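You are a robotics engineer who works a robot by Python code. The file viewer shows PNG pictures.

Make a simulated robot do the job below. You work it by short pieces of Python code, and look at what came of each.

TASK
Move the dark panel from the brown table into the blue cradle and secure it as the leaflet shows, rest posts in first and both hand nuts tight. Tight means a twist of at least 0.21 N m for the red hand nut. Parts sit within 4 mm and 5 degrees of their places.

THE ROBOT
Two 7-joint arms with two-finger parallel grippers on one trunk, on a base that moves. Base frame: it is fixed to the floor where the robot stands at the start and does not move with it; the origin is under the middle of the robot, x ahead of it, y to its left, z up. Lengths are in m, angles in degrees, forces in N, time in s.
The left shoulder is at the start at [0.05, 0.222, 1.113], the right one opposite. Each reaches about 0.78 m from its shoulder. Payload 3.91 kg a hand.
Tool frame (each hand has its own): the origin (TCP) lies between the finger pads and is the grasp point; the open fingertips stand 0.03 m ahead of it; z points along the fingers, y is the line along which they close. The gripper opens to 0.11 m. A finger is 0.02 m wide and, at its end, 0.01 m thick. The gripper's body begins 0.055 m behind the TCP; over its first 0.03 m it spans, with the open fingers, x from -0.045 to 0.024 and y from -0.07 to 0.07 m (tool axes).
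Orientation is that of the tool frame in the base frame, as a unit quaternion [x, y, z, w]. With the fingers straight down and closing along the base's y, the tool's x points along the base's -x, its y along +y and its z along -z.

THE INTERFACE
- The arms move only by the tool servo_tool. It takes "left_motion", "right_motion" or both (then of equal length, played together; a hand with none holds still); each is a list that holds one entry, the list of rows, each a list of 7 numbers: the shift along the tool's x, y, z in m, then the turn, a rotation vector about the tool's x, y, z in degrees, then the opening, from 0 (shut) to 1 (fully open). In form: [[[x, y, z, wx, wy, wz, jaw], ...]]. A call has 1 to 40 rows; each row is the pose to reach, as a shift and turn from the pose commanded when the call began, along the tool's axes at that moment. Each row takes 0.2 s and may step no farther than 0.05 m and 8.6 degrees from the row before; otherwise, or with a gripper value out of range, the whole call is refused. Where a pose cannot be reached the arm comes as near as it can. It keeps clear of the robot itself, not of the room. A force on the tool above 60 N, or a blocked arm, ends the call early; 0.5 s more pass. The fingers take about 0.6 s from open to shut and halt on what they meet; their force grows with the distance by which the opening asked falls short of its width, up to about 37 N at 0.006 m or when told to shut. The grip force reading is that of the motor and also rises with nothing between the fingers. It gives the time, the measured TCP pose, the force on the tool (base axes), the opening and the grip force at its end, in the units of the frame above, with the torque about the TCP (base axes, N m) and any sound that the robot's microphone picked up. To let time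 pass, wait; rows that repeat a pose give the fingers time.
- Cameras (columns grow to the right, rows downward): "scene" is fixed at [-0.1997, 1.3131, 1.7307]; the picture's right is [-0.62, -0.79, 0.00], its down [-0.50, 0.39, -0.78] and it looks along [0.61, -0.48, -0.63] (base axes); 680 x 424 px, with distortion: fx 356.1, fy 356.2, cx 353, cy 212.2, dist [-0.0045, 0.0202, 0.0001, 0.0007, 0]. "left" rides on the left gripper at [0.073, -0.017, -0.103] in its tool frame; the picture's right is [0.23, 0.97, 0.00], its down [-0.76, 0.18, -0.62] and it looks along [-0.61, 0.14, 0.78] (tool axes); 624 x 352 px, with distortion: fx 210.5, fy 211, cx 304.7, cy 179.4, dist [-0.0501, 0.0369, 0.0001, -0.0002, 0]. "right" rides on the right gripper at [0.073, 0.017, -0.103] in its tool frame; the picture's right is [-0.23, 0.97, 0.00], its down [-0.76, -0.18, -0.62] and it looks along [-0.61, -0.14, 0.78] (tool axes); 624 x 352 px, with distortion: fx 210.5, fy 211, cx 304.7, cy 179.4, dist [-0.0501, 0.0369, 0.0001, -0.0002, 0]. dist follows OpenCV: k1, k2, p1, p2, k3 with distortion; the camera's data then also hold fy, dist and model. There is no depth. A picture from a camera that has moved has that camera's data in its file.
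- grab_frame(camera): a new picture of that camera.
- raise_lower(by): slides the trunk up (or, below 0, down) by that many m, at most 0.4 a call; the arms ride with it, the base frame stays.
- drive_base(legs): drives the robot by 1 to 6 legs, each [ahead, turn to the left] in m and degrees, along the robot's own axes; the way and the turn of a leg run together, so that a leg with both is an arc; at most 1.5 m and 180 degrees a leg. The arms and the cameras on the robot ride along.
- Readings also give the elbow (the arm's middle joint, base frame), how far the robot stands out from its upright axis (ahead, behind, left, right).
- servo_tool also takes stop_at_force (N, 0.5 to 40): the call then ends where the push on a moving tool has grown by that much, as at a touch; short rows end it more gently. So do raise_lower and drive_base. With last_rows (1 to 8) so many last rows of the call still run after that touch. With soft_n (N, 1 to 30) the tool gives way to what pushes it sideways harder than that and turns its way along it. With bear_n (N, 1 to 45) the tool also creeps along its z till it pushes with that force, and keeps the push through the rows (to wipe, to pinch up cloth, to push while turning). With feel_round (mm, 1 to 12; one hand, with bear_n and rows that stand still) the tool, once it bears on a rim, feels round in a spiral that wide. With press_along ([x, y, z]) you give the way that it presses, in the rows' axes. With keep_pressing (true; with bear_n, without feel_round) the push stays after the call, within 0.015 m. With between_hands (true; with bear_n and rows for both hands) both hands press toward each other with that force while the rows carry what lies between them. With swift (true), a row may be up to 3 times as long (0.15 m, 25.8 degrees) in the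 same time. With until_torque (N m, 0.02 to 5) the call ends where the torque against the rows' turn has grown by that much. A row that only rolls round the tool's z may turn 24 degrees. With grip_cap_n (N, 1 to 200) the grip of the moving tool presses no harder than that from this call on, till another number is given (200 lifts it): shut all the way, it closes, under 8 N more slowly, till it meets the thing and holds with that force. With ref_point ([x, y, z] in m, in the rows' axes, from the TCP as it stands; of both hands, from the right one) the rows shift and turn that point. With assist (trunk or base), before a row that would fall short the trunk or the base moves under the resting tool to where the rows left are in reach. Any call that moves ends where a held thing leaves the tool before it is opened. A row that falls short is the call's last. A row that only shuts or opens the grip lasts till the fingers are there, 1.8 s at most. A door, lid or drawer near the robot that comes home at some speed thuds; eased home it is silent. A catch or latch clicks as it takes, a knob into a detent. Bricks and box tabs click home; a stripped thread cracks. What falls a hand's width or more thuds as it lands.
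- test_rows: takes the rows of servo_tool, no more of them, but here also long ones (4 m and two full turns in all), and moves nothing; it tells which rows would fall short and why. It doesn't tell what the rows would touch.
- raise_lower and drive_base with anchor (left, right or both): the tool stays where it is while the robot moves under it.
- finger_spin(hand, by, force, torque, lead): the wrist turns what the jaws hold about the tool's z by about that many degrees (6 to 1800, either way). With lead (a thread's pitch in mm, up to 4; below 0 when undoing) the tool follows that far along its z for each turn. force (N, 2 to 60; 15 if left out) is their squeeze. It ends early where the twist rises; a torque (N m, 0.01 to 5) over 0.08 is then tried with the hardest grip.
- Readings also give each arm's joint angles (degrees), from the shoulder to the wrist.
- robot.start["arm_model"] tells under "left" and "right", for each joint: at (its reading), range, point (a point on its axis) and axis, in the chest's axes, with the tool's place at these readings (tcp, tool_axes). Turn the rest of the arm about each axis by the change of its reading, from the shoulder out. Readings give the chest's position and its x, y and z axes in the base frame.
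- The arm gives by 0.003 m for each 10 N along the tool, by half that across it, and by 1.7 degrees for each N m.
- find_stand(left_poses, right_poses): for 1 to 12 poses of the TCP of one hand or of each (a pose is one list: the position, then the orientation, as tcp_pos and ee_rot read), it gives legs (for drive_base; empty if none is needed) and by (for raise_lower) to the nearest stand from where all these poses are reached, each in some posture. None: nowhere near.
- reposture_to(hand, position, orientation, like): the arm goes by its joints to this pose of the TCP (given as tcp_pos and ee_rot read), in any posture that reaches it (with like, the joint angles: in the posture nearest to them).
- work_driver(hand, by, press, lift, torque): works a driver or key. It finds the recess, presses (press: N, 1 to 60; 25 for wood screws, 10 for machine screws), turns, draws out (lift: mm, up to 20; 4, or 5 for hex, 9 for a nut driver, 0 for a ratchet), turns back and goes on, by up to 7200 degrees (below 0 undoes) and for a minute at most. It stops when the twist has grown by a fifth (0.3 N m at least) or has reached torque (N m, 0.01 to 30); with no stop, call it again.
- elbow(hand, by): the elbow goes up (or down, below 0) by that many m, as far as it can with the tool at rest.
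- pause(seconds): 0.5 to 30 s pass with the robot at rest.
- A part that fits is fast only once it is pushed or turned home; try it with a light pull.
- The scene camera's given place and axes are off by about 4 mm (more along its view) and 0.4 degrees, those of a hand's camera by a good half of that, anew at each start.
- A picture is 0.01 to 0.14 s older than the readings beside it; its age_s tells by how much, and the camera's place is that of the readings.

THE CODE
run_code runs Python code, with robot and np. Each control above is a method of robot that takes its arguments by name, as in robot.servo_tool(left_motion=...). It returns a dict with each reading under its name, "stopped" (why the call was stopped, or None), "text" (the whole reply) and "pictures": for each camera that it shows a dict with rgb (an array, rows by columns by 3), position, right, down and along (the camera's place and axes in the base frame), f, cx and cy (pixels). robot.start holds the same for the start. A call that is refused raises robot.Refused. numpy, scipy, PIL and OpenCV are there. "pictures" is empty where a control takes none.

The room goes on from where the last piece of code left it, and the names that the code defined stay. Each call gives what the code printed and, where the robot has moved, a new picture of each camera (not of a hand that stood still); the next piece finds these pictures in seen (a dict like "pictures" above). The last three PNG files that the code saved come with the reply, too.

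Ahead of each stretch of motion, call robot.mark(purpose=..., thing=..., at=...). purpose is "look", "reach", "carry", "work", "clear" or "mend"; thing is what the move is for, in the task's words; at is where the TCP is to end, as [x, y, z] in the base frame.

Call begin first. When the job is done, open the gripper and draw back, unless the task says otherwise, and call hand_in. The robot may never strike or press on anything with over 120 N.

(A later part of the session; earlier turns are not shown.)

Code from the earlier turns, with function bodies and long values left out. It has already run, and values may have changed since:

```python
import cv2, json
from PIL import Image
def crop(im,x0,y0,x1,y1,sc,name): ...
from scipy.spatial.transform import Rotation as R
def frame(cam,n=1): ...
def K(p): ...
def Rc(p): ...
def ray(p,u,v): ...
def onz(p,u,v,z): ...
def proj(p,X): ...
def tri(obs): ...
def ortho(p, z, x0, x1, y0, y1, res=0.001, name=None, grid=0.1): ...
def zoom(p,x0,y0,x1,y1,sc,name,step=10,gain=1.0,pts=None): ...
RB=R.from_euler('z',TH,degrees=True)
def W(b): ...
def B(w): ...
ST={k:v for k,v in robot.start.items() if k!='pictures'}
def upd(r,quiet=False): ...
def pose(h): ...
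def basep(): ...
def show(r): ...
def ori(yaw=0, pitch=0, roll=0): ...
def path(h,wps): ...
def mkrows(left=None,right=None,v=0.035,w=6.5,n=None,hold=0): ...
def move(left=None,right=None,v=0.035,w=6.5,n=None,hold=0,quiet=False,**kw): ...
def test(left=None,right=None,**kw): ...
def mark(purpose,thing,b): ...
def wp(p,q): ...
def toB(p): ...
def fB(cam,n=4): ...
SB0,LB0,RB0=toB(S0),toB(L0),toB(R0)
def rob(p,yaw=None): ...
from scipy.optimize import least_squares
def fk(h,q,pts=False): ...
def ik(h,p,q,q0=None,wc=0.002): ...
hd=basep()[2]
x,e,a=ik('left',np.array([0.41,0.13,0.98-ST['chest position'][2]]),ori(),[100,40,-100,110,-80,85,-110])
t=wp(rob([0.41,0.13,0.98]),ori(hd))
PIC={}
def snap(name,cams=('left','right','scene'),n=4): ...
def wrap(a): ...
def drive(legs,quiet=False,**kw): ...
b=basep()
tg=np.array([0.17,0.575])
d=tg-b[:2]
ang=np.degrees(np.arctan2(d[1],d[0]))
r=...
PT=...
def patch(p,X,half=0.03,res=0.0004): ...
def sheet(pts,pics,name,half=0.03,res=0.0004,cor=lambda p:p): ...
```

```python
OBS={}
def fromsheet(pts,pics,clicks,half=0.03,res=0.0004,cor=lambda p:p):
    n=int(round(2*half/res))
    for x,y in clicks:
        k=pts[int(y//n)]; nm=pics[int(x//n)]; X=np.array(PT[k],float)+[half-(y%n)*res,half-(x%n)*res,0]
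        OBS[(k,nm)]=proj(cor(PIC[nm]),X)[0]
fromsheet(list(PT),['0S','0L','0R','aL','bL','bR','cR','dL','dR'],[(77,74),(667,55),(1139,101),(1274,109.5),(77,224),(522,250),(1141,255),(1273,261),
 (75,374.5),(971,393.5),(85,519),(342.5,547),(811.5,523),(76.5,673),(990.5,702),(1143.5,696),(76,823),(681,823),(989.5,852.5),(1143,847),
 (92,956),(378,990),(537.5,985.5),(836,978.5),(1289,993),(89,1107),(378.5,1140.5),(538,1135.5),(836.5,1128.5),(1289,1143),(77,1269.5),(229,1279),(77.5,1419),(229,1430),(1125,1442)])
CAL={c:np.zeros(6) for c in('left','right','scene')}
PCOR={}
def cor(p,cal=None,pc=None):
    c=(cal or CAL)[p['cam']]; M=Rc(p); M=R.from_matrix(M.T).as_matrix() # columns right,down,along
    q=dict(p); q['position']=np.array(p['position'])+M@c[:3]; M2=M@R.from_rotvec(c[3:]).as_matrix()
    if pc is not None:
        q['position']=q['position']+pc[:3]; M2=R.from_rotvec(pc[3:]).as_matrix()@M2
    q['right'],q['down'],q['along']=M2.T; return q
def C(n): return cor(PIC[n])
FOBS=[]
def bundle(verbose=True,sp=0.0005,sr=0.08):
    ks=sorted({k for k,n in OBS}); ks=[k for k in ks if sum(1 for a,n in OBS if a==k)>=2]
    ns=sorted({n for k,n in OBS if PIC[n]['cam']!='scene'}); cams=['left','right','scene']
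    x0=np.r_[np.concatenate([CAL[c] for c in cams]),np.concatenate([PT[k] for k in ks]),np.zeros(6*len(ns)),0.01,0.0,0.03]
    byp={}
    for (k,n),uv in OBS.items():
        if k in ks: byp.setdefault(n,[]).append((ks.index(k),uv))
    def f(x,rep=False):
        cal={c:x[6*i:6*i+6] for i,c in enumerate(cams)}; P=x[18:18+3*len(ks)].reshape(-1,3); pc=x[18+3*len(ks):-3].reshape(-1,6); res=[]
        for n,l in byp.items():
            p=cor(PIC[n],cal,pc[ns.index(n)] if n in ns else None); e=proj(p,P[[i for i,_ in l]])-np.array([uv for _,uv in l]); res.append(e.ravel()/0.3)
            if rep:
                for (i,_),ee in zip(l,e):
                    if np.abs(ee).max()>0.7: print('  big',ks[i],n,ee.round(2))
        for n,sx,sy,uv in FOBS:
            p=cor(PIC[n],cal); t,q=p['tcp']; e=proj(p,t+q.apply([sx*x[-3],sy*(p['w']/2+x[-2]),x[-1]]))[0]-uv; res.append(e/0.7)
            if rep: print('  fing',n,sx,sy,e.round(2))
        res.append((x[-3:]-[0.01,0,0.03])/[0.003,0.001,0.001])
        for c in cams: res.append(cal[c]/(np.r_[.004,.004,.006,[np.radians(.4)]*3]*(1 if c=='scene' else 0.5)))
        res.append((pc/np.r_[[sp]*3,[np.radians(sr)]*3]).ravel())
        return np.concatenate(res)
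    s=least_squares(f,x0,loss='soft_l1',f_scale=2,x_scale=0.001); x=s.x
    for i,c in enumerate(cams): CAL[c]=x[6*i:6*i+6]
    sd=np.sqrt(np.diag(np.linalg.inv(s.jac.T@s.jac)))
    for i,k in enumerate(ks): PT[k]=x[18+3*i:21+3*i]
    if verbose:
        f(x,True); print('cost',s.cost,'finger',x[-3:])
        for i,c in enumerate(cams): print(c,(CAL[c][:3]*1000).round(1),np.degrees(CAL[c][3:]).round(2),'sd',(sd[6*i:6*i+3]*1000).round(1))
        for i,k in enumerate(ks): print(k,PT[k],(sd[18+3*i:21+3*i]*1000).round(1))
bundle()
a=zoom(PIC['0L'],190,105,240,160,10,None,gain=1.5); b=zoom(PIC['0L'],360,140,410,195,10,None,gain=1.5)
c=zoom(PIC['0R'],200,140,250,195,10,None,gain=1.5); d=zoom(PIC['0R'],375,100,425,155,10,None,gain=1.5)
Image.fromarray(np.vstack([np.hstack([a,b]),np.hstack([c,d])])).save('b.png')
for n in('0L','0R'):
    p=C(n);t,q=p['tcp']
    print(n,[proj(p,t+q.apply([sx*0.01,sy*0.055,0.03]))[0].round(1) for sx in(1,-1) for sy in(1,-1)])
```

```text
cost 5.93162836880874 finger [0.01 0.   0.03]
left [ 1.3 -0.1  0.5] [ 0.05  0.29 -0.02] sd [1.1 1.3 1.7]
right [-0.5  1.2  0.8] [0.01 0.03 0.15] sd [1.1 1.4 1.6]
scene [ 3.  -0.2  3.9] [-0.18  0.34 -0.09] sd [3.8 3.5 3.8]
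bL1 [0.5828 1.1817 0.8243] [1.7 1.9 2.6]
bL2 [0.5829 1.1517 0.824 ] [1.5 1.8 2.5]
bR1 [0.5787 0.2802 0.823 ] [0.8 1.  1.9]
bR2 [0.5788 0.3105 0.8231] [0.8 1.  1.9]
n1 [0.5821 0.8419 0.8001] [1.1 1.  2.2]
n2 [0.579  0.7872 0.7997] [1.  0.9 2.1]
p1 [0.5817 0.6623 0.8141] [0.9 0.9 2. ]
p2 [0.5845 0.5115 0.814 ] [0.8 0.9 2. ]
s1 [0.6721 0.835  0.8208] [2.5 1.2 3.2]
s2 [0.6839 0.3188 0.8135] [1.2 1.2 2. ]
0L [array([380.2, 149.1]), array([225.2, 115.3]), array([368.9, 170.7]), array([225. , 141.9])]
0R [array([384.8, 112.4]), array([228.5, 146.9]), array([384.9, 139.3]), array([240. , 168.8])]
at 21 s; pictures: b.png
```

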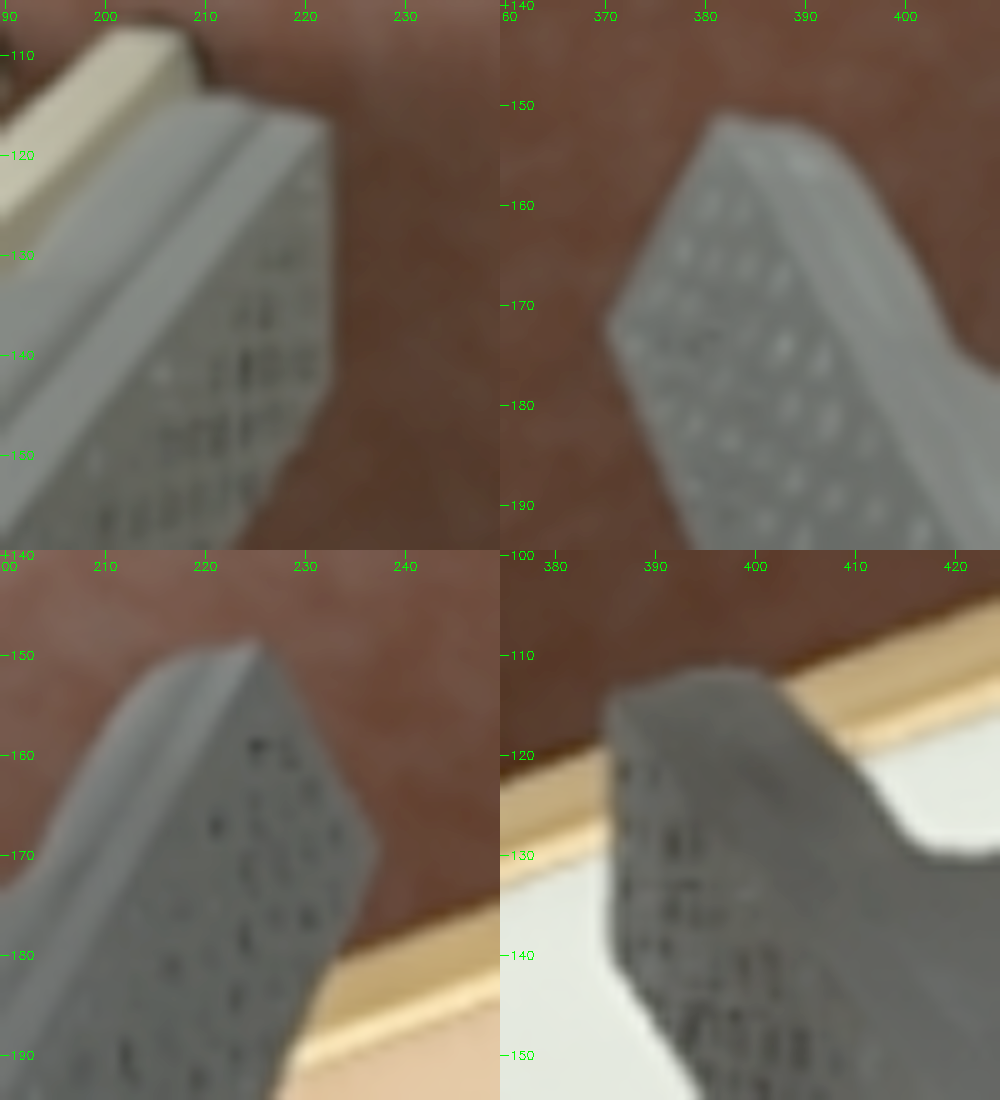

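```python
FOBS=[('0L',1,1,(381.3,150.8)),('0L',1,-1,(222.8,116.6)),('0L',-1,1,(369.9,172.3)),('0L',-1,-1,(222.9,143.2)),
('0R',1,1,(384.9,114.0)),('0R',1,-1,(225.5,148.2)),('0R',-1,1,(385.3,140.3)),('0R',-1,-1,(237.6,169.6))]
bundle()
def circ(X,r,n=40): 
    a=np.linspace(0,2*np.pi,n); return np.array(X)+np.c_[r*np.cos(a),r*np.sin(a),0*a]
def over(p,X,half,sc,lines=(),gain=1.0,flip=False):
    u,v=proj(p,X)[0]; 
    M=np.array([[sc,0,-(u-half)*sc],[0,sc,-(v-half)*sc]],float)
    c=cv2.warpAffine(p['rgb'],M,(int(2*half*sc),int(2*half*sc)),flags=cv2.INTER_CUBIC)
    if gain!=1: c=(255*(c/255.)**(1/gain)).astype(np.uint8)
    for L in lines:
        uv=proj(p,L)@M[:,:2].T+M[:,2]
        if len(uv)==1: cv2.drawMarker(c,tuple(uv[0].round().astype(int)),(0,255,0),cv2.MARKER_CROSS,9,1)
        else: cv2.polylines(c,[(uv*16).round().astype(np.int32)],False,(0,255,0),1,cv2.LINE_AA,4)
    return np.ascontiguousarray(c[::-1,::-1]) if flip else c
def grid(ims,nc,name):
    while len(ims)%nc: ims.append(ims[0]*0)
    Image.fromarray(np.vstack([np.hstack(ims[i:i+nc]) for i in range(0,len(ims),nc)])).save(name)
def sq(X,a,b=None):
    b=b or a; return np.array(X)+np.array([[a,b,0],[a,-b,0],[-a,-b,0],[-a,b,0],[a,b,0]])
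ims=[]
for k,n in(('p1','dR'),('p2','dL'),('p2','aL'),('p1','dL')):
    X=PT[k]; ims.append(over(C(n),X-[0,0,.015],30,6,[circ(X,.01),circ(X-[0,0,.034],.01)]))
for k,n in(('s2','0R'),('s2','bR'),('s1','cR'),('s1','dL')):
    X=PT[k]; ims.append(over(C(n),X-[0,0,.005],30,6,[circ(X,.011),sq(X,.02),sq([X[0],X[1],0.797],.02)]))
grid(ims,4,'a.png')
```

```text
fing 0L 1 1 [-0.16  0.09]
  fing 0L 1 -1 [ 0.12 -0.02]
  fing 0L -1 1 [-0.05 -0.03]
  fing 0L -1 -1 [ 0.   -0.21]
  fing 0R 1 1 [ 0.21 -0.45]
  fing 0R 1 -1 [0.41 0.16]
  fing 0R -1 1 [-0.16 -0.04]
  fing 0R -1 -1 [-0.15  0.4 ]
cost 7.760240976008857 finger [0.0099 0.0006 0.0295]
left [ 1.6 -1.1  1.5] [ 0.03  0.31 -0.03] sd [0.4 0.7 1.3]
right [0.5 0.4 1.6] [-0.    0.01  0.09] sd [0.4 0.7 1.3]
scene [3.3 0.  4.3] [-0.23  0.32 -0.13] sd [3.8 3.5 3.8]
bL1 [0.5824 1.1822 0.8231] [1.5 1.8 2.1]
bL2 [0.5825 1.1522 0.8228] [1.3 1.7 2. ]
bR1 [0.5788 0.2808 0.8217] [0.7 0.6 1.4]
bR2 [0.5788 0.3111 0.8217] [0.7 0.6 1.4]
n1 [0.5819 0.8423 0.7987] [1.  0.7 1.8]
n2 [0.5787 0.7876 0.7984] [0.9 0.6 1.7]
p1 [0.5814 0.6628 0.8128] [0.8 0.6 1.5]
p2 [0.5844 0.5121 0.8128] [0.7 0.6 1.5]
s1 [0.6718 0.8355 0.8196] [2.5 0.8 2.9]
s2 [0.6839 0.3194 0.8123] [1.1 0.8 1.6]
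at 21 s; pictures: a.png
```

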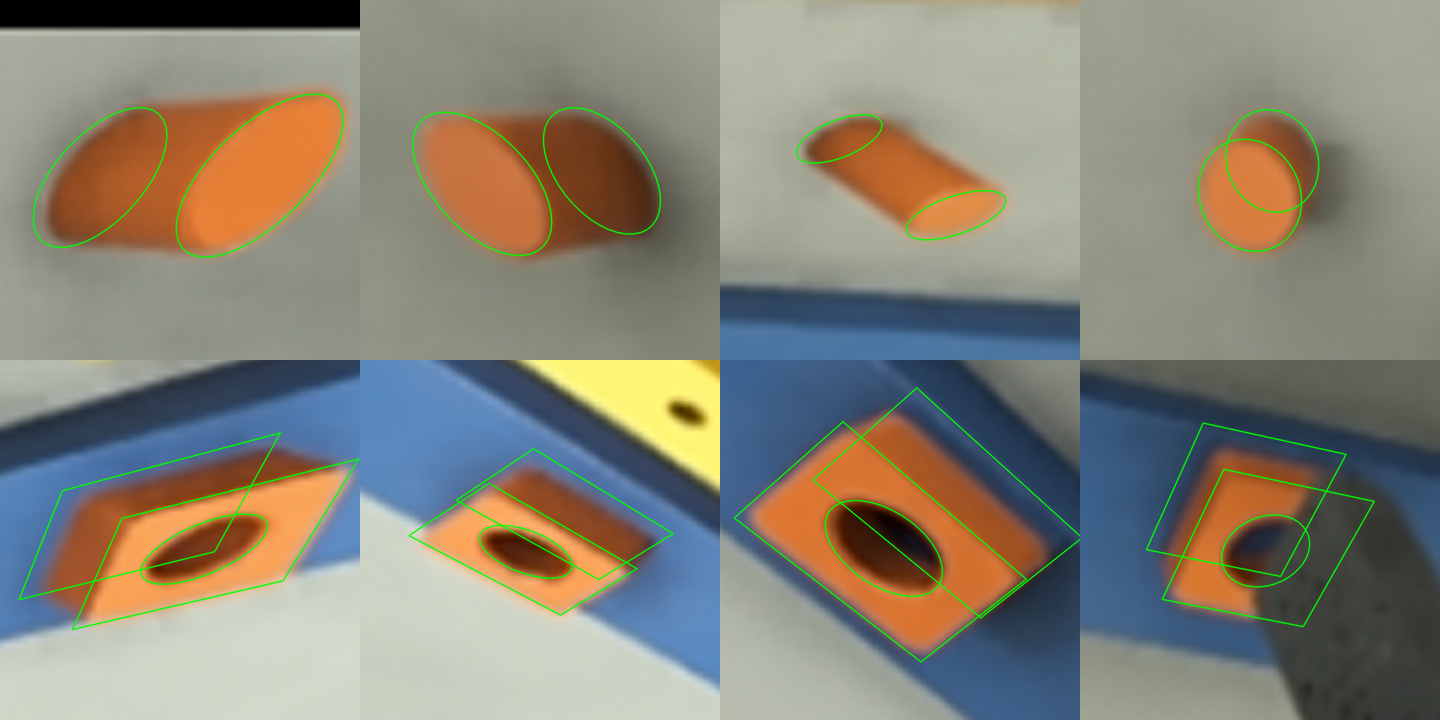

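```python
p1=PT['p1'].copy(); p2=PT['p2'].copy()
mark('reach','rest post',[p1[0],p1[1],0.828])
move(left=[([p1[0],p1[1],0.90],ori(),0.42),([p1[0],p1[1],0.855],ori(),0.42)])
snap('e',('left',))
p=C('eL')
grid([over(p,p1,40,6,[circ(p1,.0095)]),over(p,PT['s1'],40,6,[circ(PT['s1'],.0095)]),over(p,PT['n2'],40,6,[circ(PT['n2'],.004),circ(PT['n1'],.004)])],3,'a.png')
```

```text
t 22.5 stopped: None base [ 0.1801  0.5838 -0.3892] chestz 1.114 out [0.452, 0.293, 0.414, 0.471]
  left [0.581  0.6636 0.854 ] z [ 0.     0.002 -1.   ] y [-0.002  1.     0.002] F [-0.1  0.8  0. ] T [ 0.    0.01 -0.03] w 0.046 g 0.0
      q [93.5, 29.0, -107.4, 106.7, -91.7, 74.2, -102.0] elb [0.502 0.932 1.125]
  right [0.5875 0.4273 0.9785] z [ 0.004  0.002 -1.   ] y [0.008 1.    0.002] F [-0.5  0.7 -0.3] T [ 0.01 -0.01  0.01] w 0.0552 g 0.0
      q [90.3, 42.3, -79.5, 110.4, -86.2, 99.7, -111.6] elb [0.46  0.174 1.117]
  * left joints allow a turn about the tool's z of [70.0, -270.0]
at 23 s; pictures: scene, left, a.png
```

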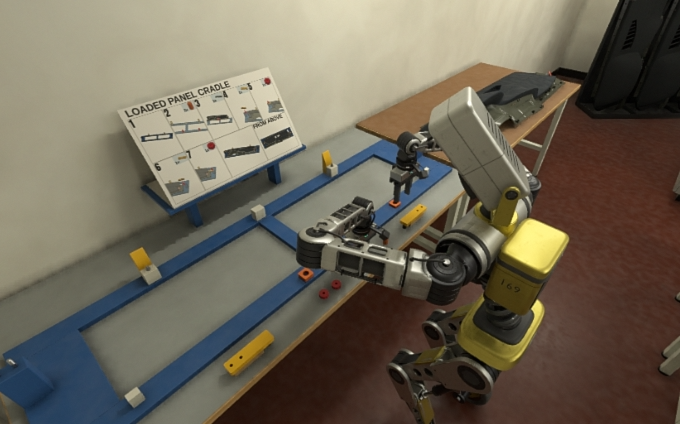

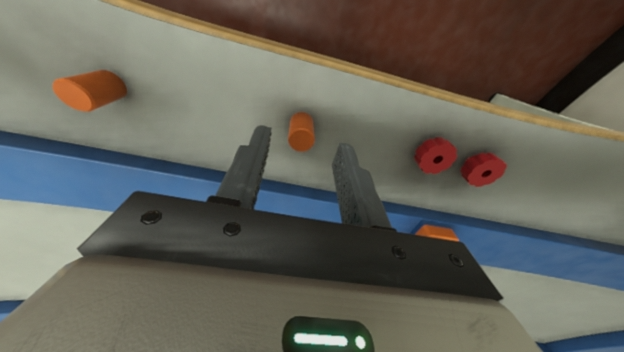

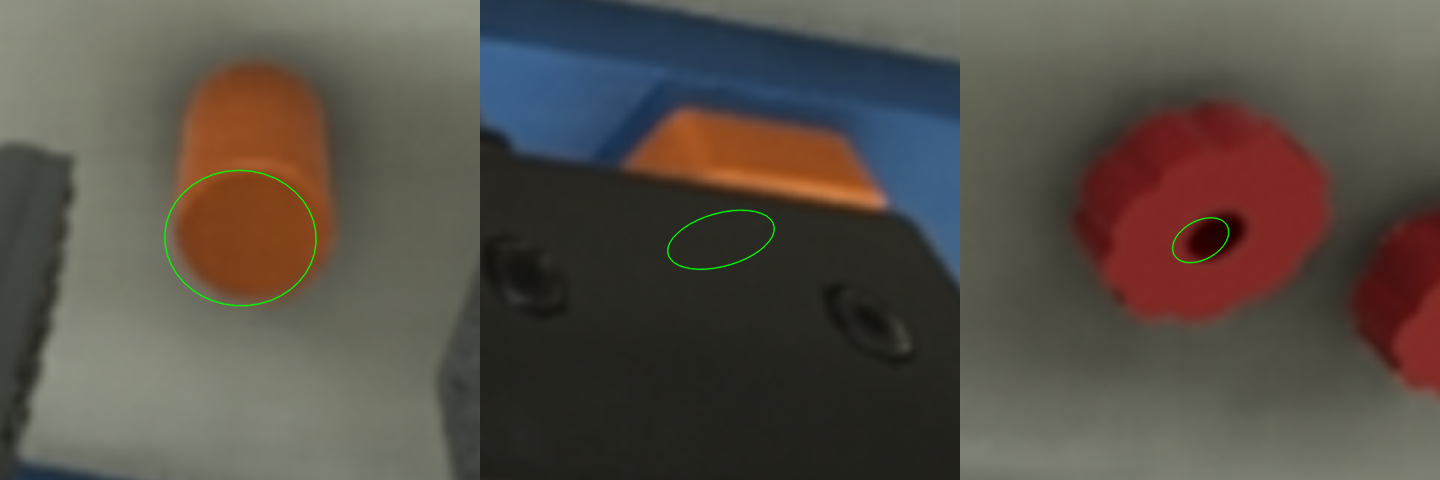

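```python
def clk(k,n,X,half,sc,x,y):
    u,v=proj(C(n),X)[0]; s=int(2*half*sc); OBS[(k,n)]=np.array([u-half+(x%s)/sc,v-half+(y%s)/sc])
clk('p1','eL',p1,40,6,253,232); clk('n2','eL',PT['n2'],40,6,1216,235)
def blob(k,n,uv=None,r=4):
    p=C(n); u,v=proj(p,PT[k])[0] if uv is None else uv
    g=p['rgb'].astype(float).max(2)
    for it in range(4):
        yy,xx=np.mgrid[0:g.shape[0],0:g.shape[1]]; m=(xx-u)**2+(yy-v)**2<=r*r
        hi=np.percentile(g[m],75); lo=g[m].min(); w=np.clip((hi-g[m])/(hi-lo)-0.25,0,0.5); u=(xx[m]*w).sum()/w.sum(); v=(yy[m]*w).sum()/w.sum()
    OBS[(k,n)]=np.array([u,v]); return u,v
print(blob('n1','eL',r=8))
bundle()
X=onz(C('eL'),*OBS[('p1','eL')],PT['p1'][2]); print(X)
move(left=[([X[0],X[1],0.828],ori(),0.42)],v=0.015,quiet=True)
move(left=[(None,None,0)],n=1,grip_cap_n=25)
snap('f',('left',))
s1=np.array([0.678,0.8355,0.8125])
mark('carry','rest post',[s1[0],s1[1],0.849])
move(left=[([X[0]+0.004,X[1]+0.006,0.875],ori()),([s1[0]-0.02,s1[1]-0.02,0.90],ori()),([s1[0],s1[1],0.888],ori())],v=0.03)
snap('g',('left',))
p=C('gL');t,q=pose('left')
grid([over(C('fL'),X,40,6,[circ(X,.0095)]),over(p,s1,40,6,[circ(s1,.01),sq(s1,.018)])],2,'a.png')
```

```text
(np.float64(486.2743202416919), np.float64(173.0967975830816))
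  fing 0L 1 1 [-0.04  0.09]
  fing 0L 1 -1 [ 0.2  -0.13]
  fing 0L -1 1 [ 0.04 -0.05]
  fing 0L -1 -1 [ 0.05 -0.32]
  fing 0R 1 1 [ 0.15 -0.36]
  fing 0R 1 -1 [0.36 0.18]
  fing 0R -1 1 [-0.23  0.02]
  fing 0R -1 -1 [-0.22  0.42]
cost 11.310155940974363 finger [0.0098 0.0005 0.0295]
left [ 1.4 -1.   1.8] [ 0.03  0.36 -0.05] sd [0.4 0.7 1.3]
right [0.4 0.5 1.8] [0.04 0.06 0.07] sd [0.4 0.7 1.3]
scene [3.4 0.2 5.3] [-0.25  0.31 -0.16] sd [3.8 3.5 3.7]
bL1 [0.5814 1.1821 0.8237] [1.5 1.8 2.1]
bL2 [0.5815 1.1521 0.8233] [1.2 1.7 1.9]
bR1 [0.5787 0.2811 0.8214] [0.7 0.6 1.4]
bR2 [0.5787 0.3114 0.8214] [0.7 0.6 1.4]
n1 [0.5811 0.8426 0.7992] [0.8 0.7 1.6]
n2 [0.5781 0.788  0.7988] [0.8 0.6 1.5]
p1 [0.581  0.6633 0.8128] [0.7 0.5 1.5]
p2 [0.5842 0.5126 0.8126] [0.7 0.5 1.5]
s1 [0.671  0.8359 0.8198] [2.5 0.8 2.8]
s2 [0.6838 0.3198 0.8119] [1.1 0.8 1.6]
[0.5801 0.6641 0.8128]
t 24.8 stopped: None base [ 0.1801  0.5838 -0.3892] chestz 1.114 out [0.452, 0.293, 0.41, 0.471]
  left [0.5816 0.6621 0.8287] z [-0.002  0.002 -1.   ] y [0.004 1.    0.002] F [-0.8 -0.6  0.1] T [ 0.01  0.01 -0.02] w 0.0189 g 21.6
      q [90.7, 28.2, -108.9, 105.2, -94.5, 72.0, -102.3] elb [0.507 0.928 1.112]
  right [0.5875 0.4273 0.9785] z [ 0.004  0.002 -1.   ] y [0.008 1.    0.002] F [ 0.9 -0.3  0.6] T [-0.02  0.01 -0.01] w 0.0552 g 0.0
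      q [90.3, 42.3, -79.5, 110.4, -86.2, 99.7, -111.6] elb [0.46  0.174 1.117]
  * left_mean force [-0.08, -0.12, 0.07]
  * right_mean force [0.01, 0.05, -0.11]
  * left joints allow a turn about the tool's z of [70.0, -270.0]
t 27.3 stopped: None base [ 0.1807  0.5821 -0.3892] chestz 1.114 out [0.543, 0.293, 0.495, 0.471]
  left [0.6788 0.8375 0.8894] z [ 0.002 -0.    -1.   ] y [-0.006  1.    -0.   ] F [-0.2  0.2  0.2] T [ 0.01  0.01 -0.01] w 0.0189 g 22.1
      q [96.2, 46.9, -105.7, 88.3, -85.4, 78.9, -139.0] elb [0.451 1.009 1.133]
  right [0.5873 0.4272 0.9784] z [ 0.004  0.002 -1.   ] y [0.008 1.    0.002] F [-0.7  0.7 -0.1] T [0.01 0.02 0.02] w 0.0552 g 0.1
      q [90.2, 42.3, -79.5, 110.4, -86.3, 99.6, -111.6] elb [0.46  0.174 1.117]
  * left joints allow a turn about the tool's z of [30.0, -310.0]
at 27 s; pictures: scene, left, a.png
```

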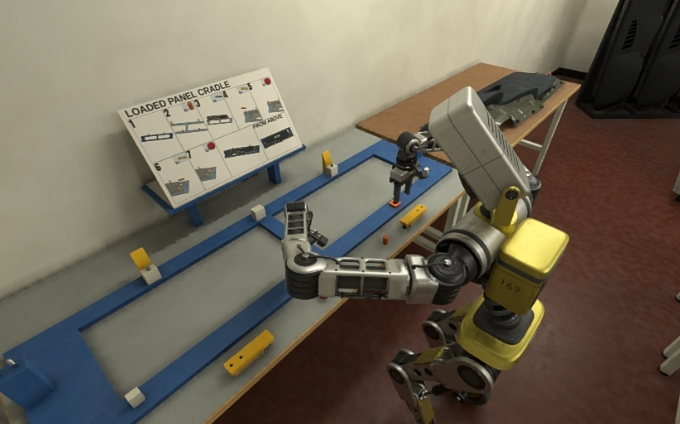

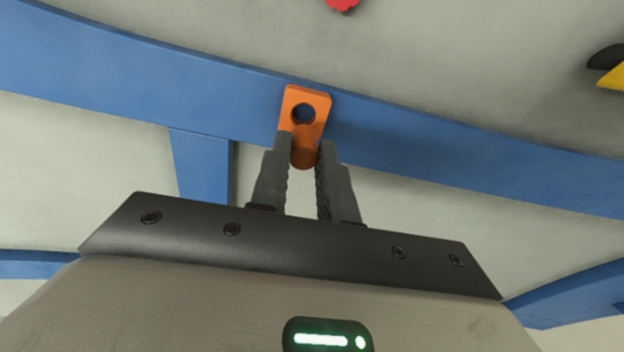

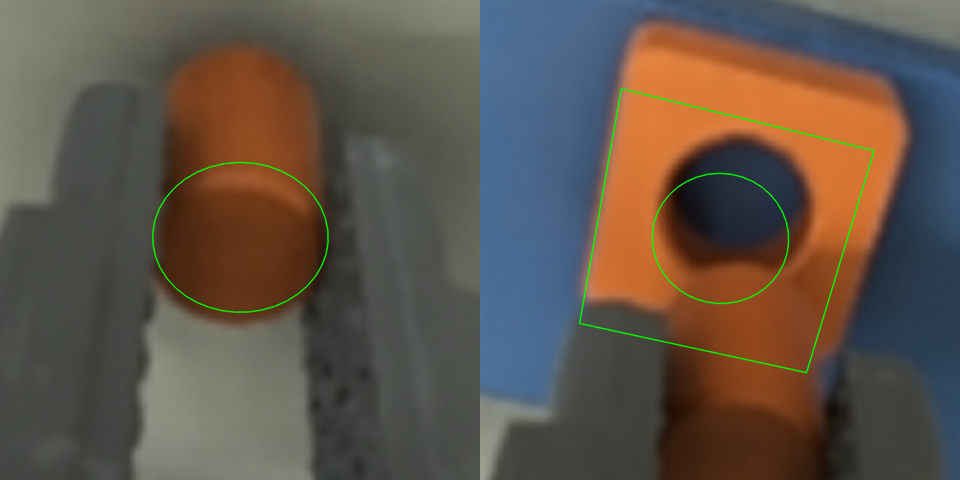

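```python
clk('s1','gL',s1,40,6,735,208.5); clk('p1','fL',X,40,6,240,251)
def bq(*ks):
    import io,contextlib
    b=io.StringIO()
    with contextlib.redirect_stdout(b): bundle(sp=0.0007,sr=0.1)
    for l in b.getvalue().splitlines():
        if l.split()[0] in ks+('big','cost','left','right'): print(l)
bq('s1','s2','p1','p2')
p=C('gL');t,q=pose('left'); s1=PT['s1']
tf,qf=PIC['fL']['tcp']; off=qf.inv().apply(onz(C('fL'),*OBS[('p1','fL')],PT['p1'][2])-tf); print('post top in tool',off)
top=t+q.apply(off)
print(onz(p,*OBS[('s1','gL')],s1[2]),top)
grid([over(p,s1+[0,0,.02],50,6,[circ(s1,.0105),sq(s1,.019),circ(top,.0095),circ(top-[0,0,.033],.009)]),over(C('cR'),s1,50,6,[circ(s1,.0105),sq(s1,.019),sq(s1-[0,0,.016],.019)])],2,'a.png')
```

```text
cost 10.253136166066682 finger [0.0098 0.0006 0.0295]
left [ 1.4 -1.1  1.7] [ 0.    0.36 -0.07] sd [0.4 0.7 1.4]
right [0.4 0.5 1.6] [0.03 0.07 0.07] sd [0.4 0.7 1.3]
p1 [0.5809 0.6635 0.8131] [0.8 0.5 1.6]
p2 [0.5841 0.5128 0.8127] [0.8 0.6 1.6]
s1 [0.6699 0.836  0.8209] [1.4 0.6 2.2]
s2 [0.6838 0.3199 0.812 ] [1.2 0.9 1.6]
post top in tool [0.0004 0.0022 0.0156]
[0.6696 0.8358 0.8209] [0.6785 0.8398 0.8738]
at 27 s; pictures: a.png
```

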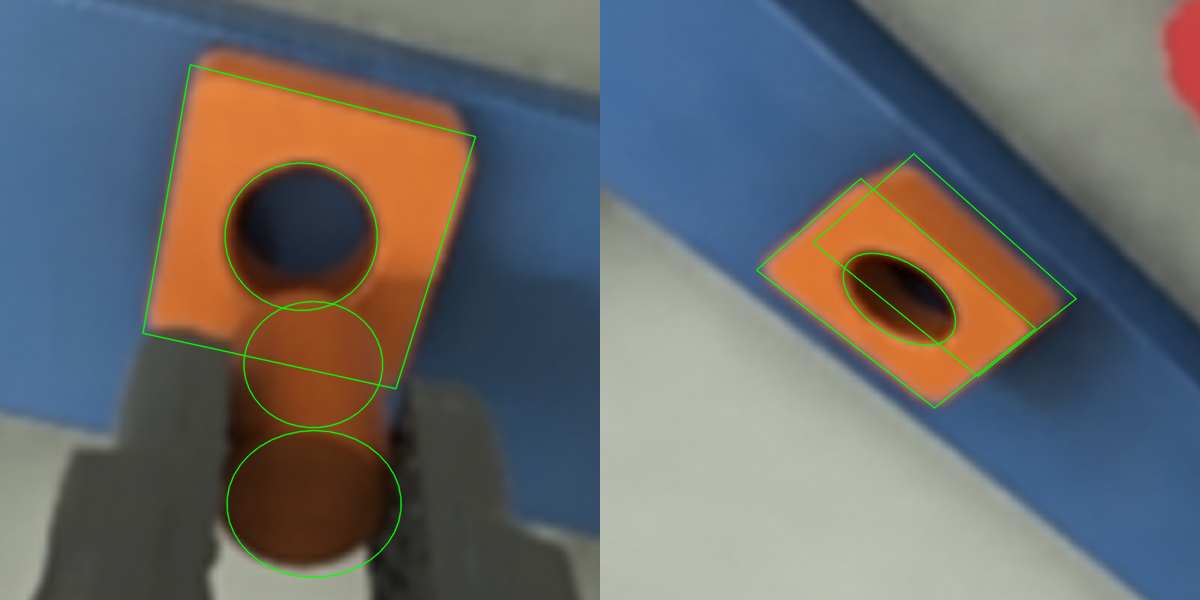

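```python
for n,p in PIC.items():
    if 'tcp' in p:
        t,q=p['tcp']; print(n,(q.inv().apply(p['position']-t)*1000).round(1),np.degrees((q.inv()*R.from_matrix(Rc(p).T)).as_rotvec()).round(2))
for i in range(3):
    p=fB('left',1); print(p['position'],p['along'])
print(toB(seen['left'])['position'])
```

```text
aL [  72.9  -18.3 -102.6] [-32.39 -25.89  73.73]
aR [  73.2   17.1 -103.2] [-27.36 -34.5   98.58]
bL [  73.6  -18.5 -103.5] [-32.54 -25.82  73.64]
bR [  73.3   18.2 -103.7] [-27.41 -34.6   98.88]
cL [  74.   -17.2 -101.7] [-32.47 -25.81  73.73]
cR [  73.4   17.4 -102. ] [-27.43 -34.6   98.83]
dL [  72.9  -18.  -103. ] [-32.62 -25.88  73.72]
dR [  72.8   17.7 -103.5] [-27.48 -34.33  98.73]
0L [  72.5  -18.1 -103.3] [-32.42 -25.77  73.71]
0R [  72.8   16.5 -102.4] [-27.57 -34.72  98.81]
eL [  74.2  -16.5 -102.4] [-32.57 -25.7   73.78]
fL [  73.   -15.9 -102.4] [-32.54 -25.93  73.77]
gL [  73.7  -17.1 -102.1] [-32.45 -25.86  73.8 ]
[0.6051 0.82   0.9914] [ 0.6078  0.1437 -0.781 ]
[0.6051 0.82   0.9914] [ 0.6078  0.1437 -0.781 ]
[0.6051 0.82   0.9914] [ 0.6078  0.1437 -0.781 ]
[0.6051 0.82   0.9914]
at 27 s; pictures: none, as the robot has not moved
```

```python
def rel(h,d,q=None,j=None): 
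    return (pose(h)[0]+np.array(d,float),q,j)
MOUNT={}
def mounts():
    for h in('left','right'):
        l=[(p['tcp'][1].inv().apply(p['position']-p['tcp'][0]),p['tcp'][1].inv()*R.from_matrix(Rc(p).T)) for p in PIC.values() if p['cam']==h]
        MOUNT[h]=(np.median([a for a,b in l],0),R.concatenate([b for a,b in l]).mean())
mounts()
def ctool(n):
    p=PIC[n]; a,b=MOUNT[p['cam']]; q=R.from_matrix(Rc(p).T)*b.inv(); return np.array(p['position'])-q.apply(a),q
for n in('0L','0R'): PIC[n]['tcp']=ctool(n)
move(left=[rel('left',[-0.0068,-0.0027,-0.016])],v=0.012,quiet=True)
snap('h',('left',))
bq('s1','s2','p1','p2')
p=C('hL');t,q=ctool('hL'); top=t+q.apply([0.0005,0,0.0156]); s1=PT['s1']; print(t)
grid([over(p,s1+[0,0,.01],40,8,[circ(s1,.0105),sq(s1,.019),circ(top,.0095),circ(top-[0,0,.033],.009)]),over(p,s1+[0,0,.01],40,8,gain=1.4)],2,'a.png')
```

```text
cost 10.016763143239299 finger [0.0099 0.001  0.0298]
left [ 0.7 -0.4  0.9] [ 0.02  0.35 -0.05] sd [0.4 0.7 1.4]
right [-0.4  1.   1.5] [0.05 0.07 0.12] sd [0.4 0.7 1.4]
p1 [0.5813 0.6629 0.8138] [0.8 0.5 1.6]
p2 [0.5844 0.5121 0.8134] [0.8 0.6 1.6]
s1 [0.6703 0.8354 0.8214] [1.4 0.6 2.2]
s2 [0.6839 0.3193 0.8126] [1.2 0.9 1.6]
[0.6699 0.8356 0.8705]
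at 28 s; pictures: scene, left, a.png
```

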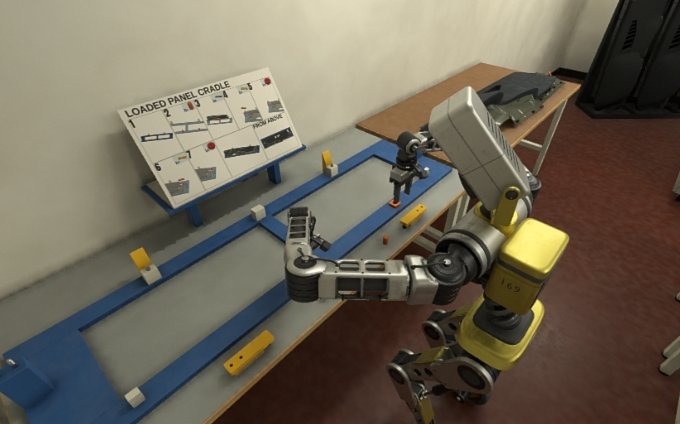

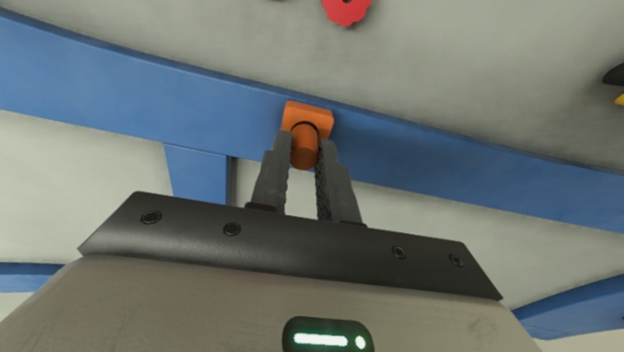

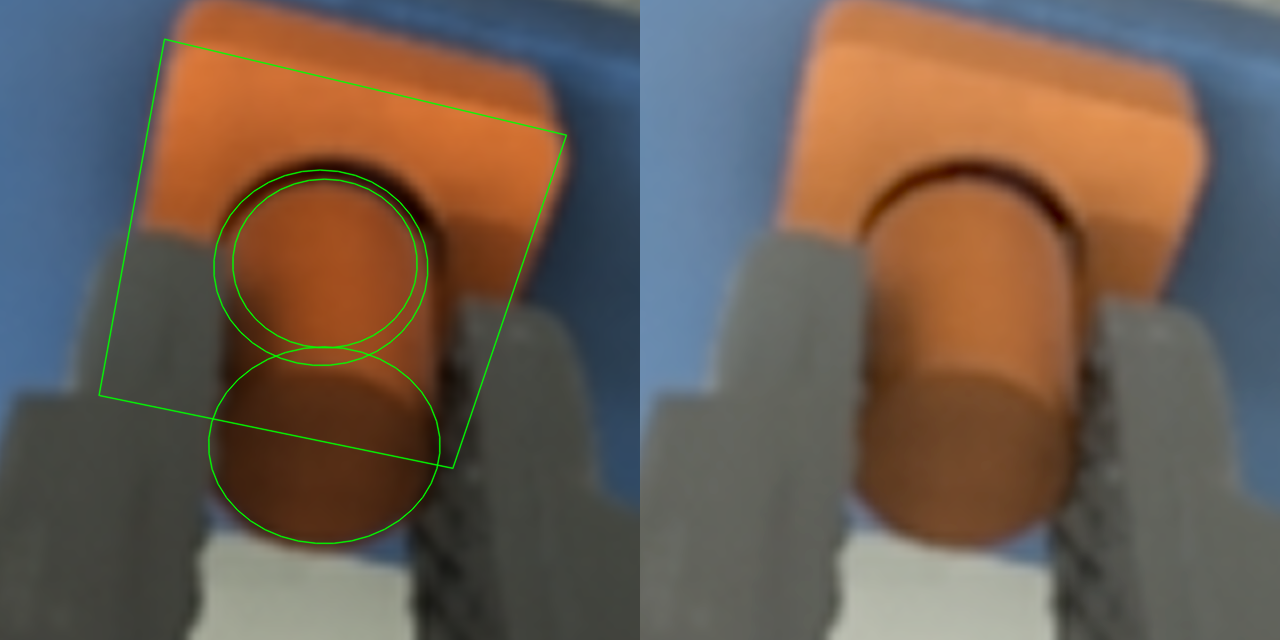

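```python
r=move(left=[rel('left',[0,0.0005,-0.002]),rel('left',[0,0.0005,-0.022])],v=0.003,stop_at_force=8)
print(r['text'][-400:])
snap('i',('left',)); p=C('iL'); print(ctool('iL')[0])
grid([over(p,s1+[0,0,.01],40,8,gain=1.4)],1,'a.png')
```

```text
t 30.5 stopped: stopped in row 9 (left hand): the force on the tool changed by as much as was asked; the commanded pose now lies on the row's line, as far along as the tool got base [ 0.1808  0.5822 -0.3948] chestz 1.114 out [0.535, 0.293, 0.497, 0.471]
  left [0.6707 0.8347 0.8574] z [ 0.004 -0.    -1.   ] y [-0.006  1.    -0.   ] F [1.  0.6 0.2] T [-0.01 -0.02 -0.04] w 0.0189 g 22.0
      q [92.8, 47.2, -106.7, 89.7, -88.1, 75.2, -137.4] elb [0.447 1.009 1.116]
  right [0.5873 0.4272 0.9784] z [ 0.002  0.002 -1.   ] y [0.008 1.    0.002] F [ 0.  -0.4  0.2] T [0.   0.02 0.  ] w 0.0552 g 0.1
      q [90.2, 42.3, -79.5, 110.4, -86.3, 99.6, -111.6] elb [0.46  0.174 1.117]
  * left joints allow a turn about the tool's z of [30.0, -310.0]
  * stopped in row 9 (left hand) the force on the tool changed by as much as was asked; the commanded pose now lies on the row's line, as far along as the tool got
travel left (down, up): [-0.356, 0.127]
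robot x, y, heading: [0.0766, 0.6099, 9.6]
stands out: [0.535, 0.293, 0.497, 0.471]
chest position: [0.0748, 0.605, 1.114]
chest axes: [[0.9854, 0.1703, 0.0], [-0.1703, 0.9854, 0.0], [0.0, 0.0, 1.0]]
stopped in row 9 (left hand): the force on the tool changed by as much as was asked; the commanded pose now lies on the row's line, as far along as the tool got
[0.6708 0.8344 0.8561]
at 30 s; pictures: scene, left, a.png
```

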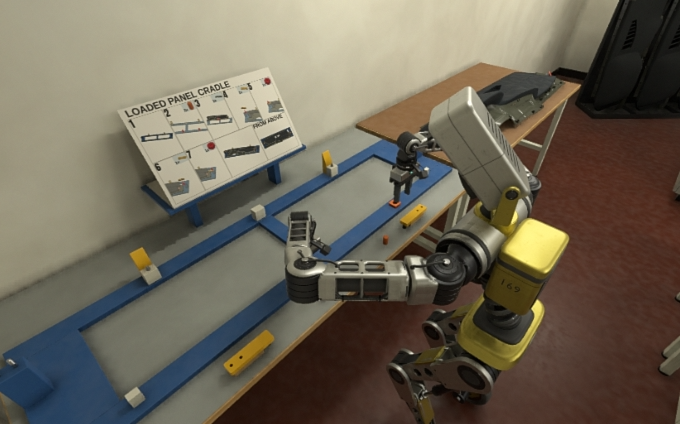

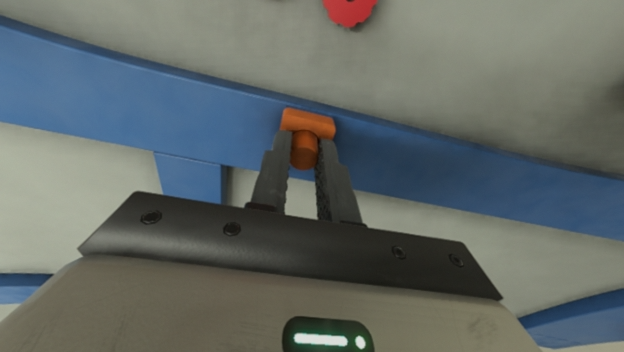

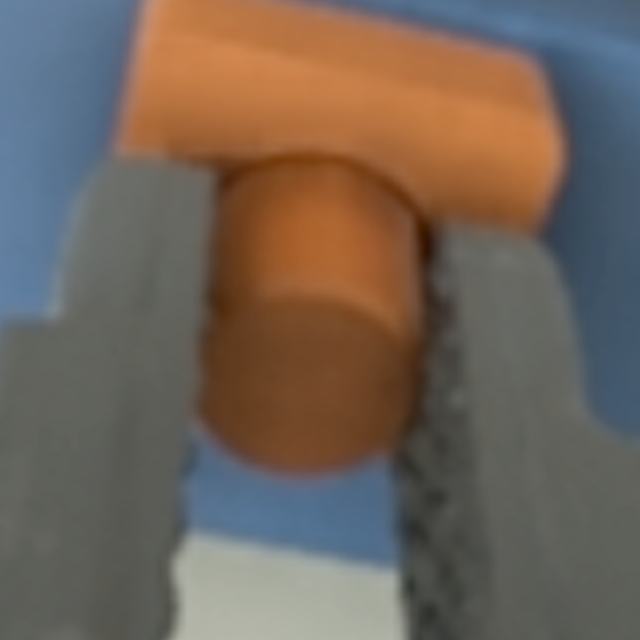

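```python
mark('work','rest post',pose('left')[0])
r=upd(robot.servo_tool(left_motion=[[[0,0,0,0,0,0,0]]*4],bear_n=14))
snap('j',('left',)); p=C('jL'); print(ctool('jL')[0])
grid([over(p,s1+[0,0,.01],40,8,gain=1.4)],1,'a.png')
```

```text
t 31.4 stopped: None base [ 0.1798  0.5822 -0.3892] chestz 1.1139 out [0.535, 0.293, 0.496, 0.471]
  left [0.6706 0.8346 0.8572] z [ 0.006  0.001 -1.   ] y [-0.008  1.     0.001] F [ 0.2  2.2 13.8] T [0.1  0.08 0.04] w 0.0189 g 21.5
      q [92.6, 47.1, -106.6, 89.6, -88.4, 75.1, -137.2] elb [0.452 1.007 1.119]
  right [0.5865 0.4298 0.9786] z [ 0.004  0.002 -1.   ] y [0.008 1.    0.002] F [ 0.8  0.1 -0.1] T [ 0.02 -0.02 -0.01] w 0.0552 g 0.0
      q [90.2, 42.3, -79.6, 110.4, -86.3, 99.6, -111.6] elb [0.46  0.174 1.117]
  * left_mean force [-0.69, 2.99, 10.74]
  * right_mean force [-0.23, 0.3, -0.01]
  * left joints allow a turn about the tool's z of [30.0, -310.0]
[0.6713 0.8345 0.857 ]
at 31 s; pictures: scene, a.png
```

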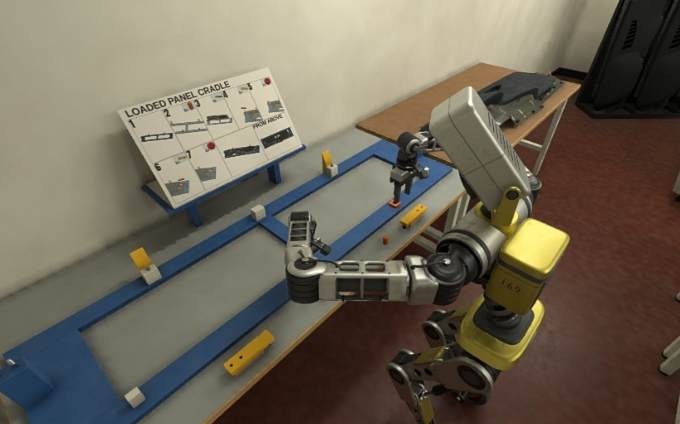

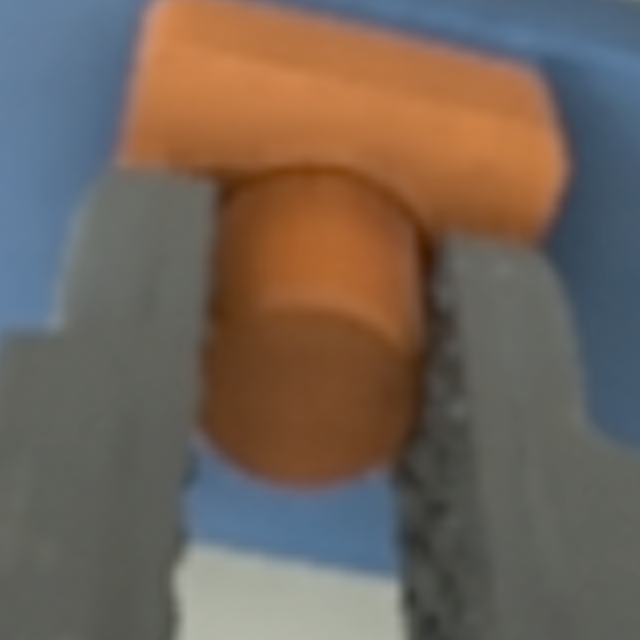

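```python
mark('clear','rest post',[0.67,0.835,0.90])
move(left=[rel('left',[0,0,0.003],None,0.35)],n=2,quiet=True,grip_cap_n=200)
p2=PT['p2'].copy()
Lw=[([0.672,0.835,0.92],ori(),0.7),([0.84,0.76,1.12],ori(-10,45),1.0)]
Rw=[([0.586,0.45,0.965],ori(),0.45),([p2[0],p2[1],0.857],ori(),0.42)]
test(Lw,Rw)
mark('reach','second rest post',[p2[0],p2[1],0.828])
move(Lw,Rw)
snap('k')
p=C('kR')
grid([over(p,p2,40,6,[circ(p2,.0095)])],1,'a.png')
zoom(PIC['kL']['rgb'][::-1,::-1],60,100,560,352,3,'b.png',50)
```

```text
every row is in reach
t 35.1 stopped: None base [ 0.1821  0.5821 -0.3892] chestz 1.1145 out [0.697, 0.293, 0.433, 0.397]
  left [0.8399 0.7599 1.1216] z [ 0.696 -0.125 -0.707] y [0.177 0.984 0.   ] F [-0.1 -0.4  0.7] T [-0.02 -0.02 -0.03] w 0.1078 g 0.2
      q [108.0, 33.4, -92.4, 72.1, -101.1, 62.7, -146.8] elb [0.481 0.951 1.194]
  right [0.5858 0.5135 0.8558] z [ 0.002  0.002 -1.   ] y [-0.     1.     0.002] F [-0.8  0.7 -1. ] T [0.   0.02 0.02] w 0.048 g 0.1
      q [78.4, 27.5, -88.9, 103.8, -101.2, 88.1, -104.2] elb [0.496 0.239 1.058]
  * left joints allow a turn about the tool's z of [20.0, -320.0]
  * right joints allow a turn about the tool's z of [280.0, -60.0]
at 35 s; pictures: scene, right, left, a.png, b.png
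```

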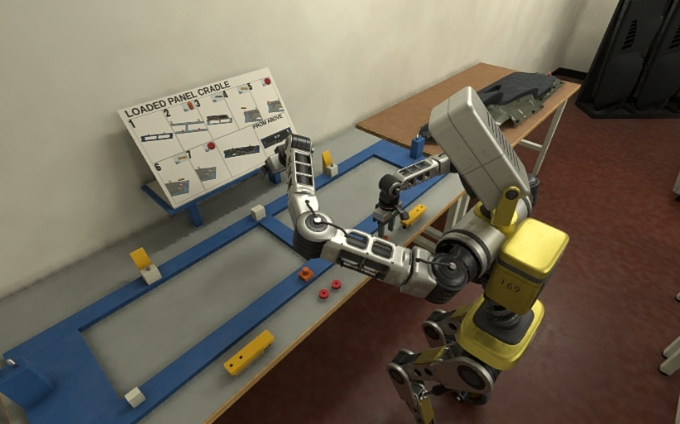

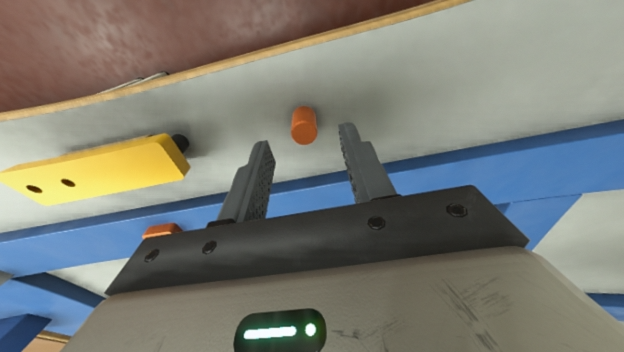

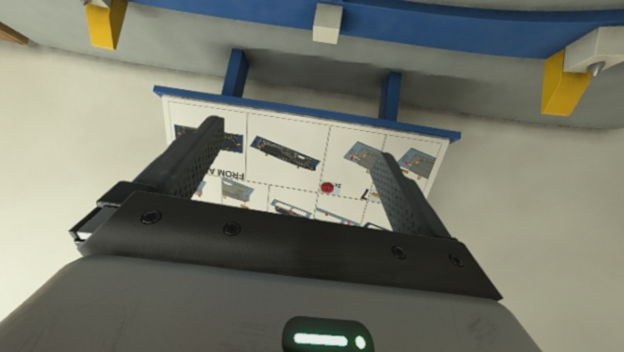

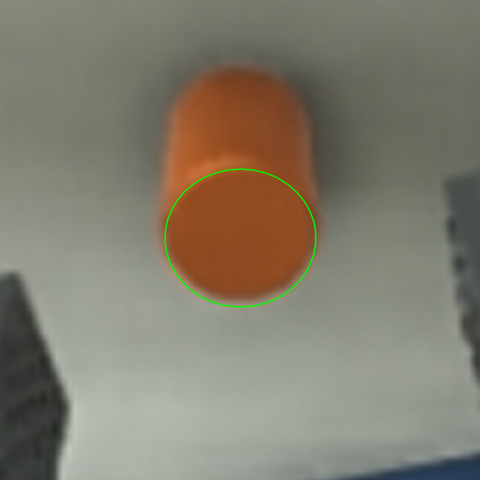

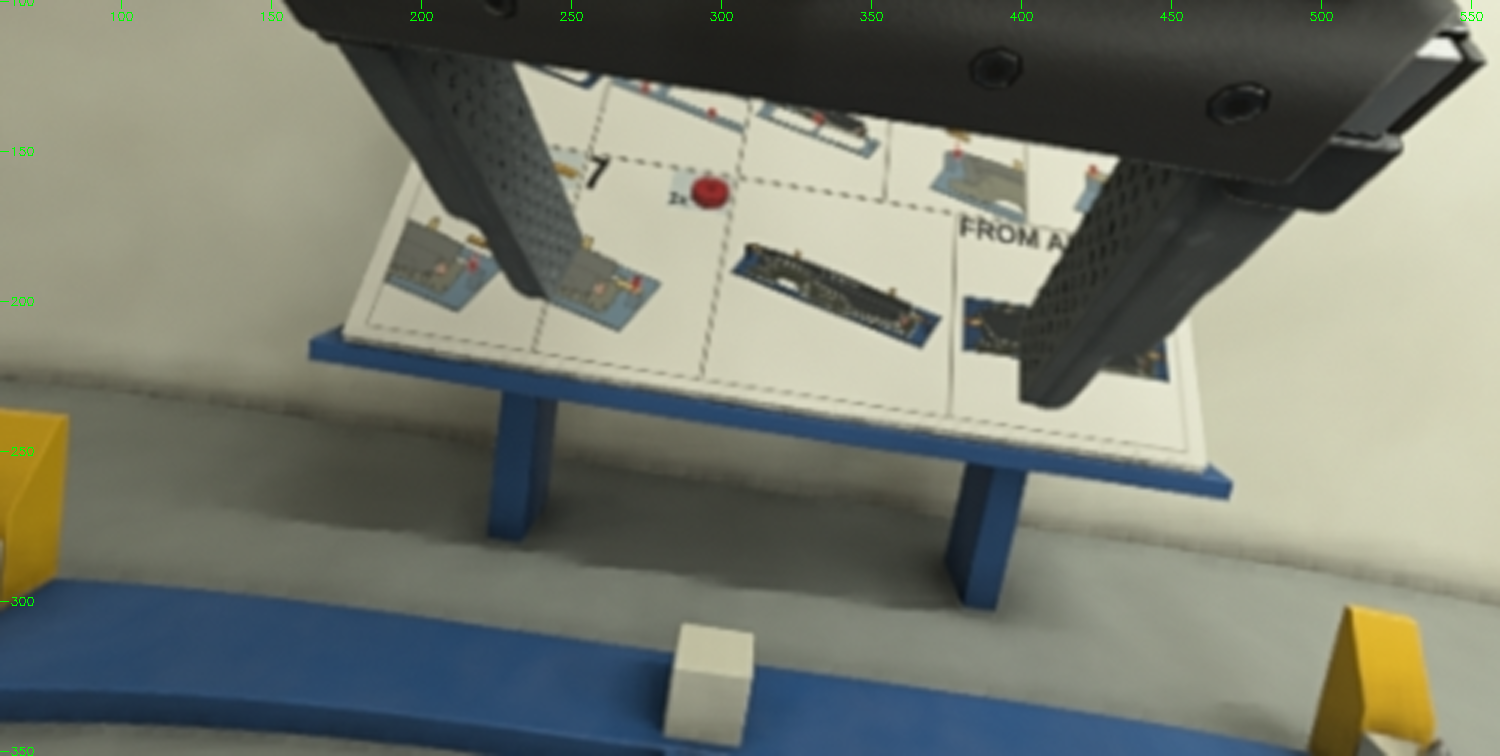

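```python
clk('p2','kR',p2,40,6,240,234)
def goto(h,n,tgt,q=None,j=None):
    # target relative to fused estimate of present pose
    est=(pose(h)[0]+ctool(n)[0])/2; return (pose(h)[0]+np.array(tgt)-est,q,j)
X=onz(C('kR'),*OBS[('p2','kR')],PT['p2'][2]); t,q=ctool('kR'); print(X,t)
move(right=[rel('right',[X[0]-t[0],X[1]-t[1],0.8285-t[2]])],v=0.015,quiet=True)
move(right=[(None,None,0)],n=1,grip_cap_n=25,quiet=True); print(ST['right_gripper_width'],pose('right')[0])
s2=PT['s2'].copy()
mark('carry','second rest post',[s2[0],s2[1],0.849])
move(right=[([X[0]+0.004,X[1]-0.006,0.875],ori()),([s2[0]-0.02,s2[1]+0.03,0.895],ori()),([s2[0],s2[1],0.878],ori())],v=0.03)
snap('l',('right',))
p=C('lR');t,q=ctool('lR'); top=t+q.apply([0.0,0,0.0152]); print(t)
grid([over(p,s2+[0,0,.02],40,8,[circ(s2,.0105),sq(s2,.019),circ(top,.0095),circ(top-[0,0,.033],.009)]),over(p,s2+[0,0,.02],40,8,gain=1.4)],2,'a.png')
a=zoom(PIC['kL'],524,10,624,120,6,None); b=zoom(PIC['kL'],50,0,150,110,6,None)
grid([a,b],2,'b.png')
```

```text
[0.5836 0.5123 0.8134] [0.5856 0.5122 0.8561]
0.0188 [0.5831 0.5121 0.829 ]
t 40.3 stopped: None base [ 0.1821  0.582  -0.3892] chestz 1.1145 out [0.696, 0.293, 0.433, 0.488]
  left [0.8395 0.7599 1.1211] z [ 0.696 -0.125 -0.707] y [ 0.175  0.985 -0.001] F [ 1.   1.  -0.2] T [-0.02  0.01 -0.02] w 0.1078 g 0.1
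      q [108.0, 33.5, -92.5, 72.3, -101.2, 62.7, -146.6] elb [0.481 0.951 1.192]
  right [0.6838 0.3203 0.8778] z [-0.    -0.004 -1.   ] y [-0.002  1.    -0.004] F [-0.1 -0.4 -0.6] T [ 0.01 -0.    0.03] w 0.0188 g 21.6
      q [80.8, 46.2, -84.9, 85.3, -96.3, 88.1, -141.5] elb [0.449 0.158 1.08 ]
  * right joints allow a turn about the tool's z of [310.0, -30.0]
[0.683  0.3199 0.8766]
at 40 s; pictures: scene, right, a.png, b.png
```

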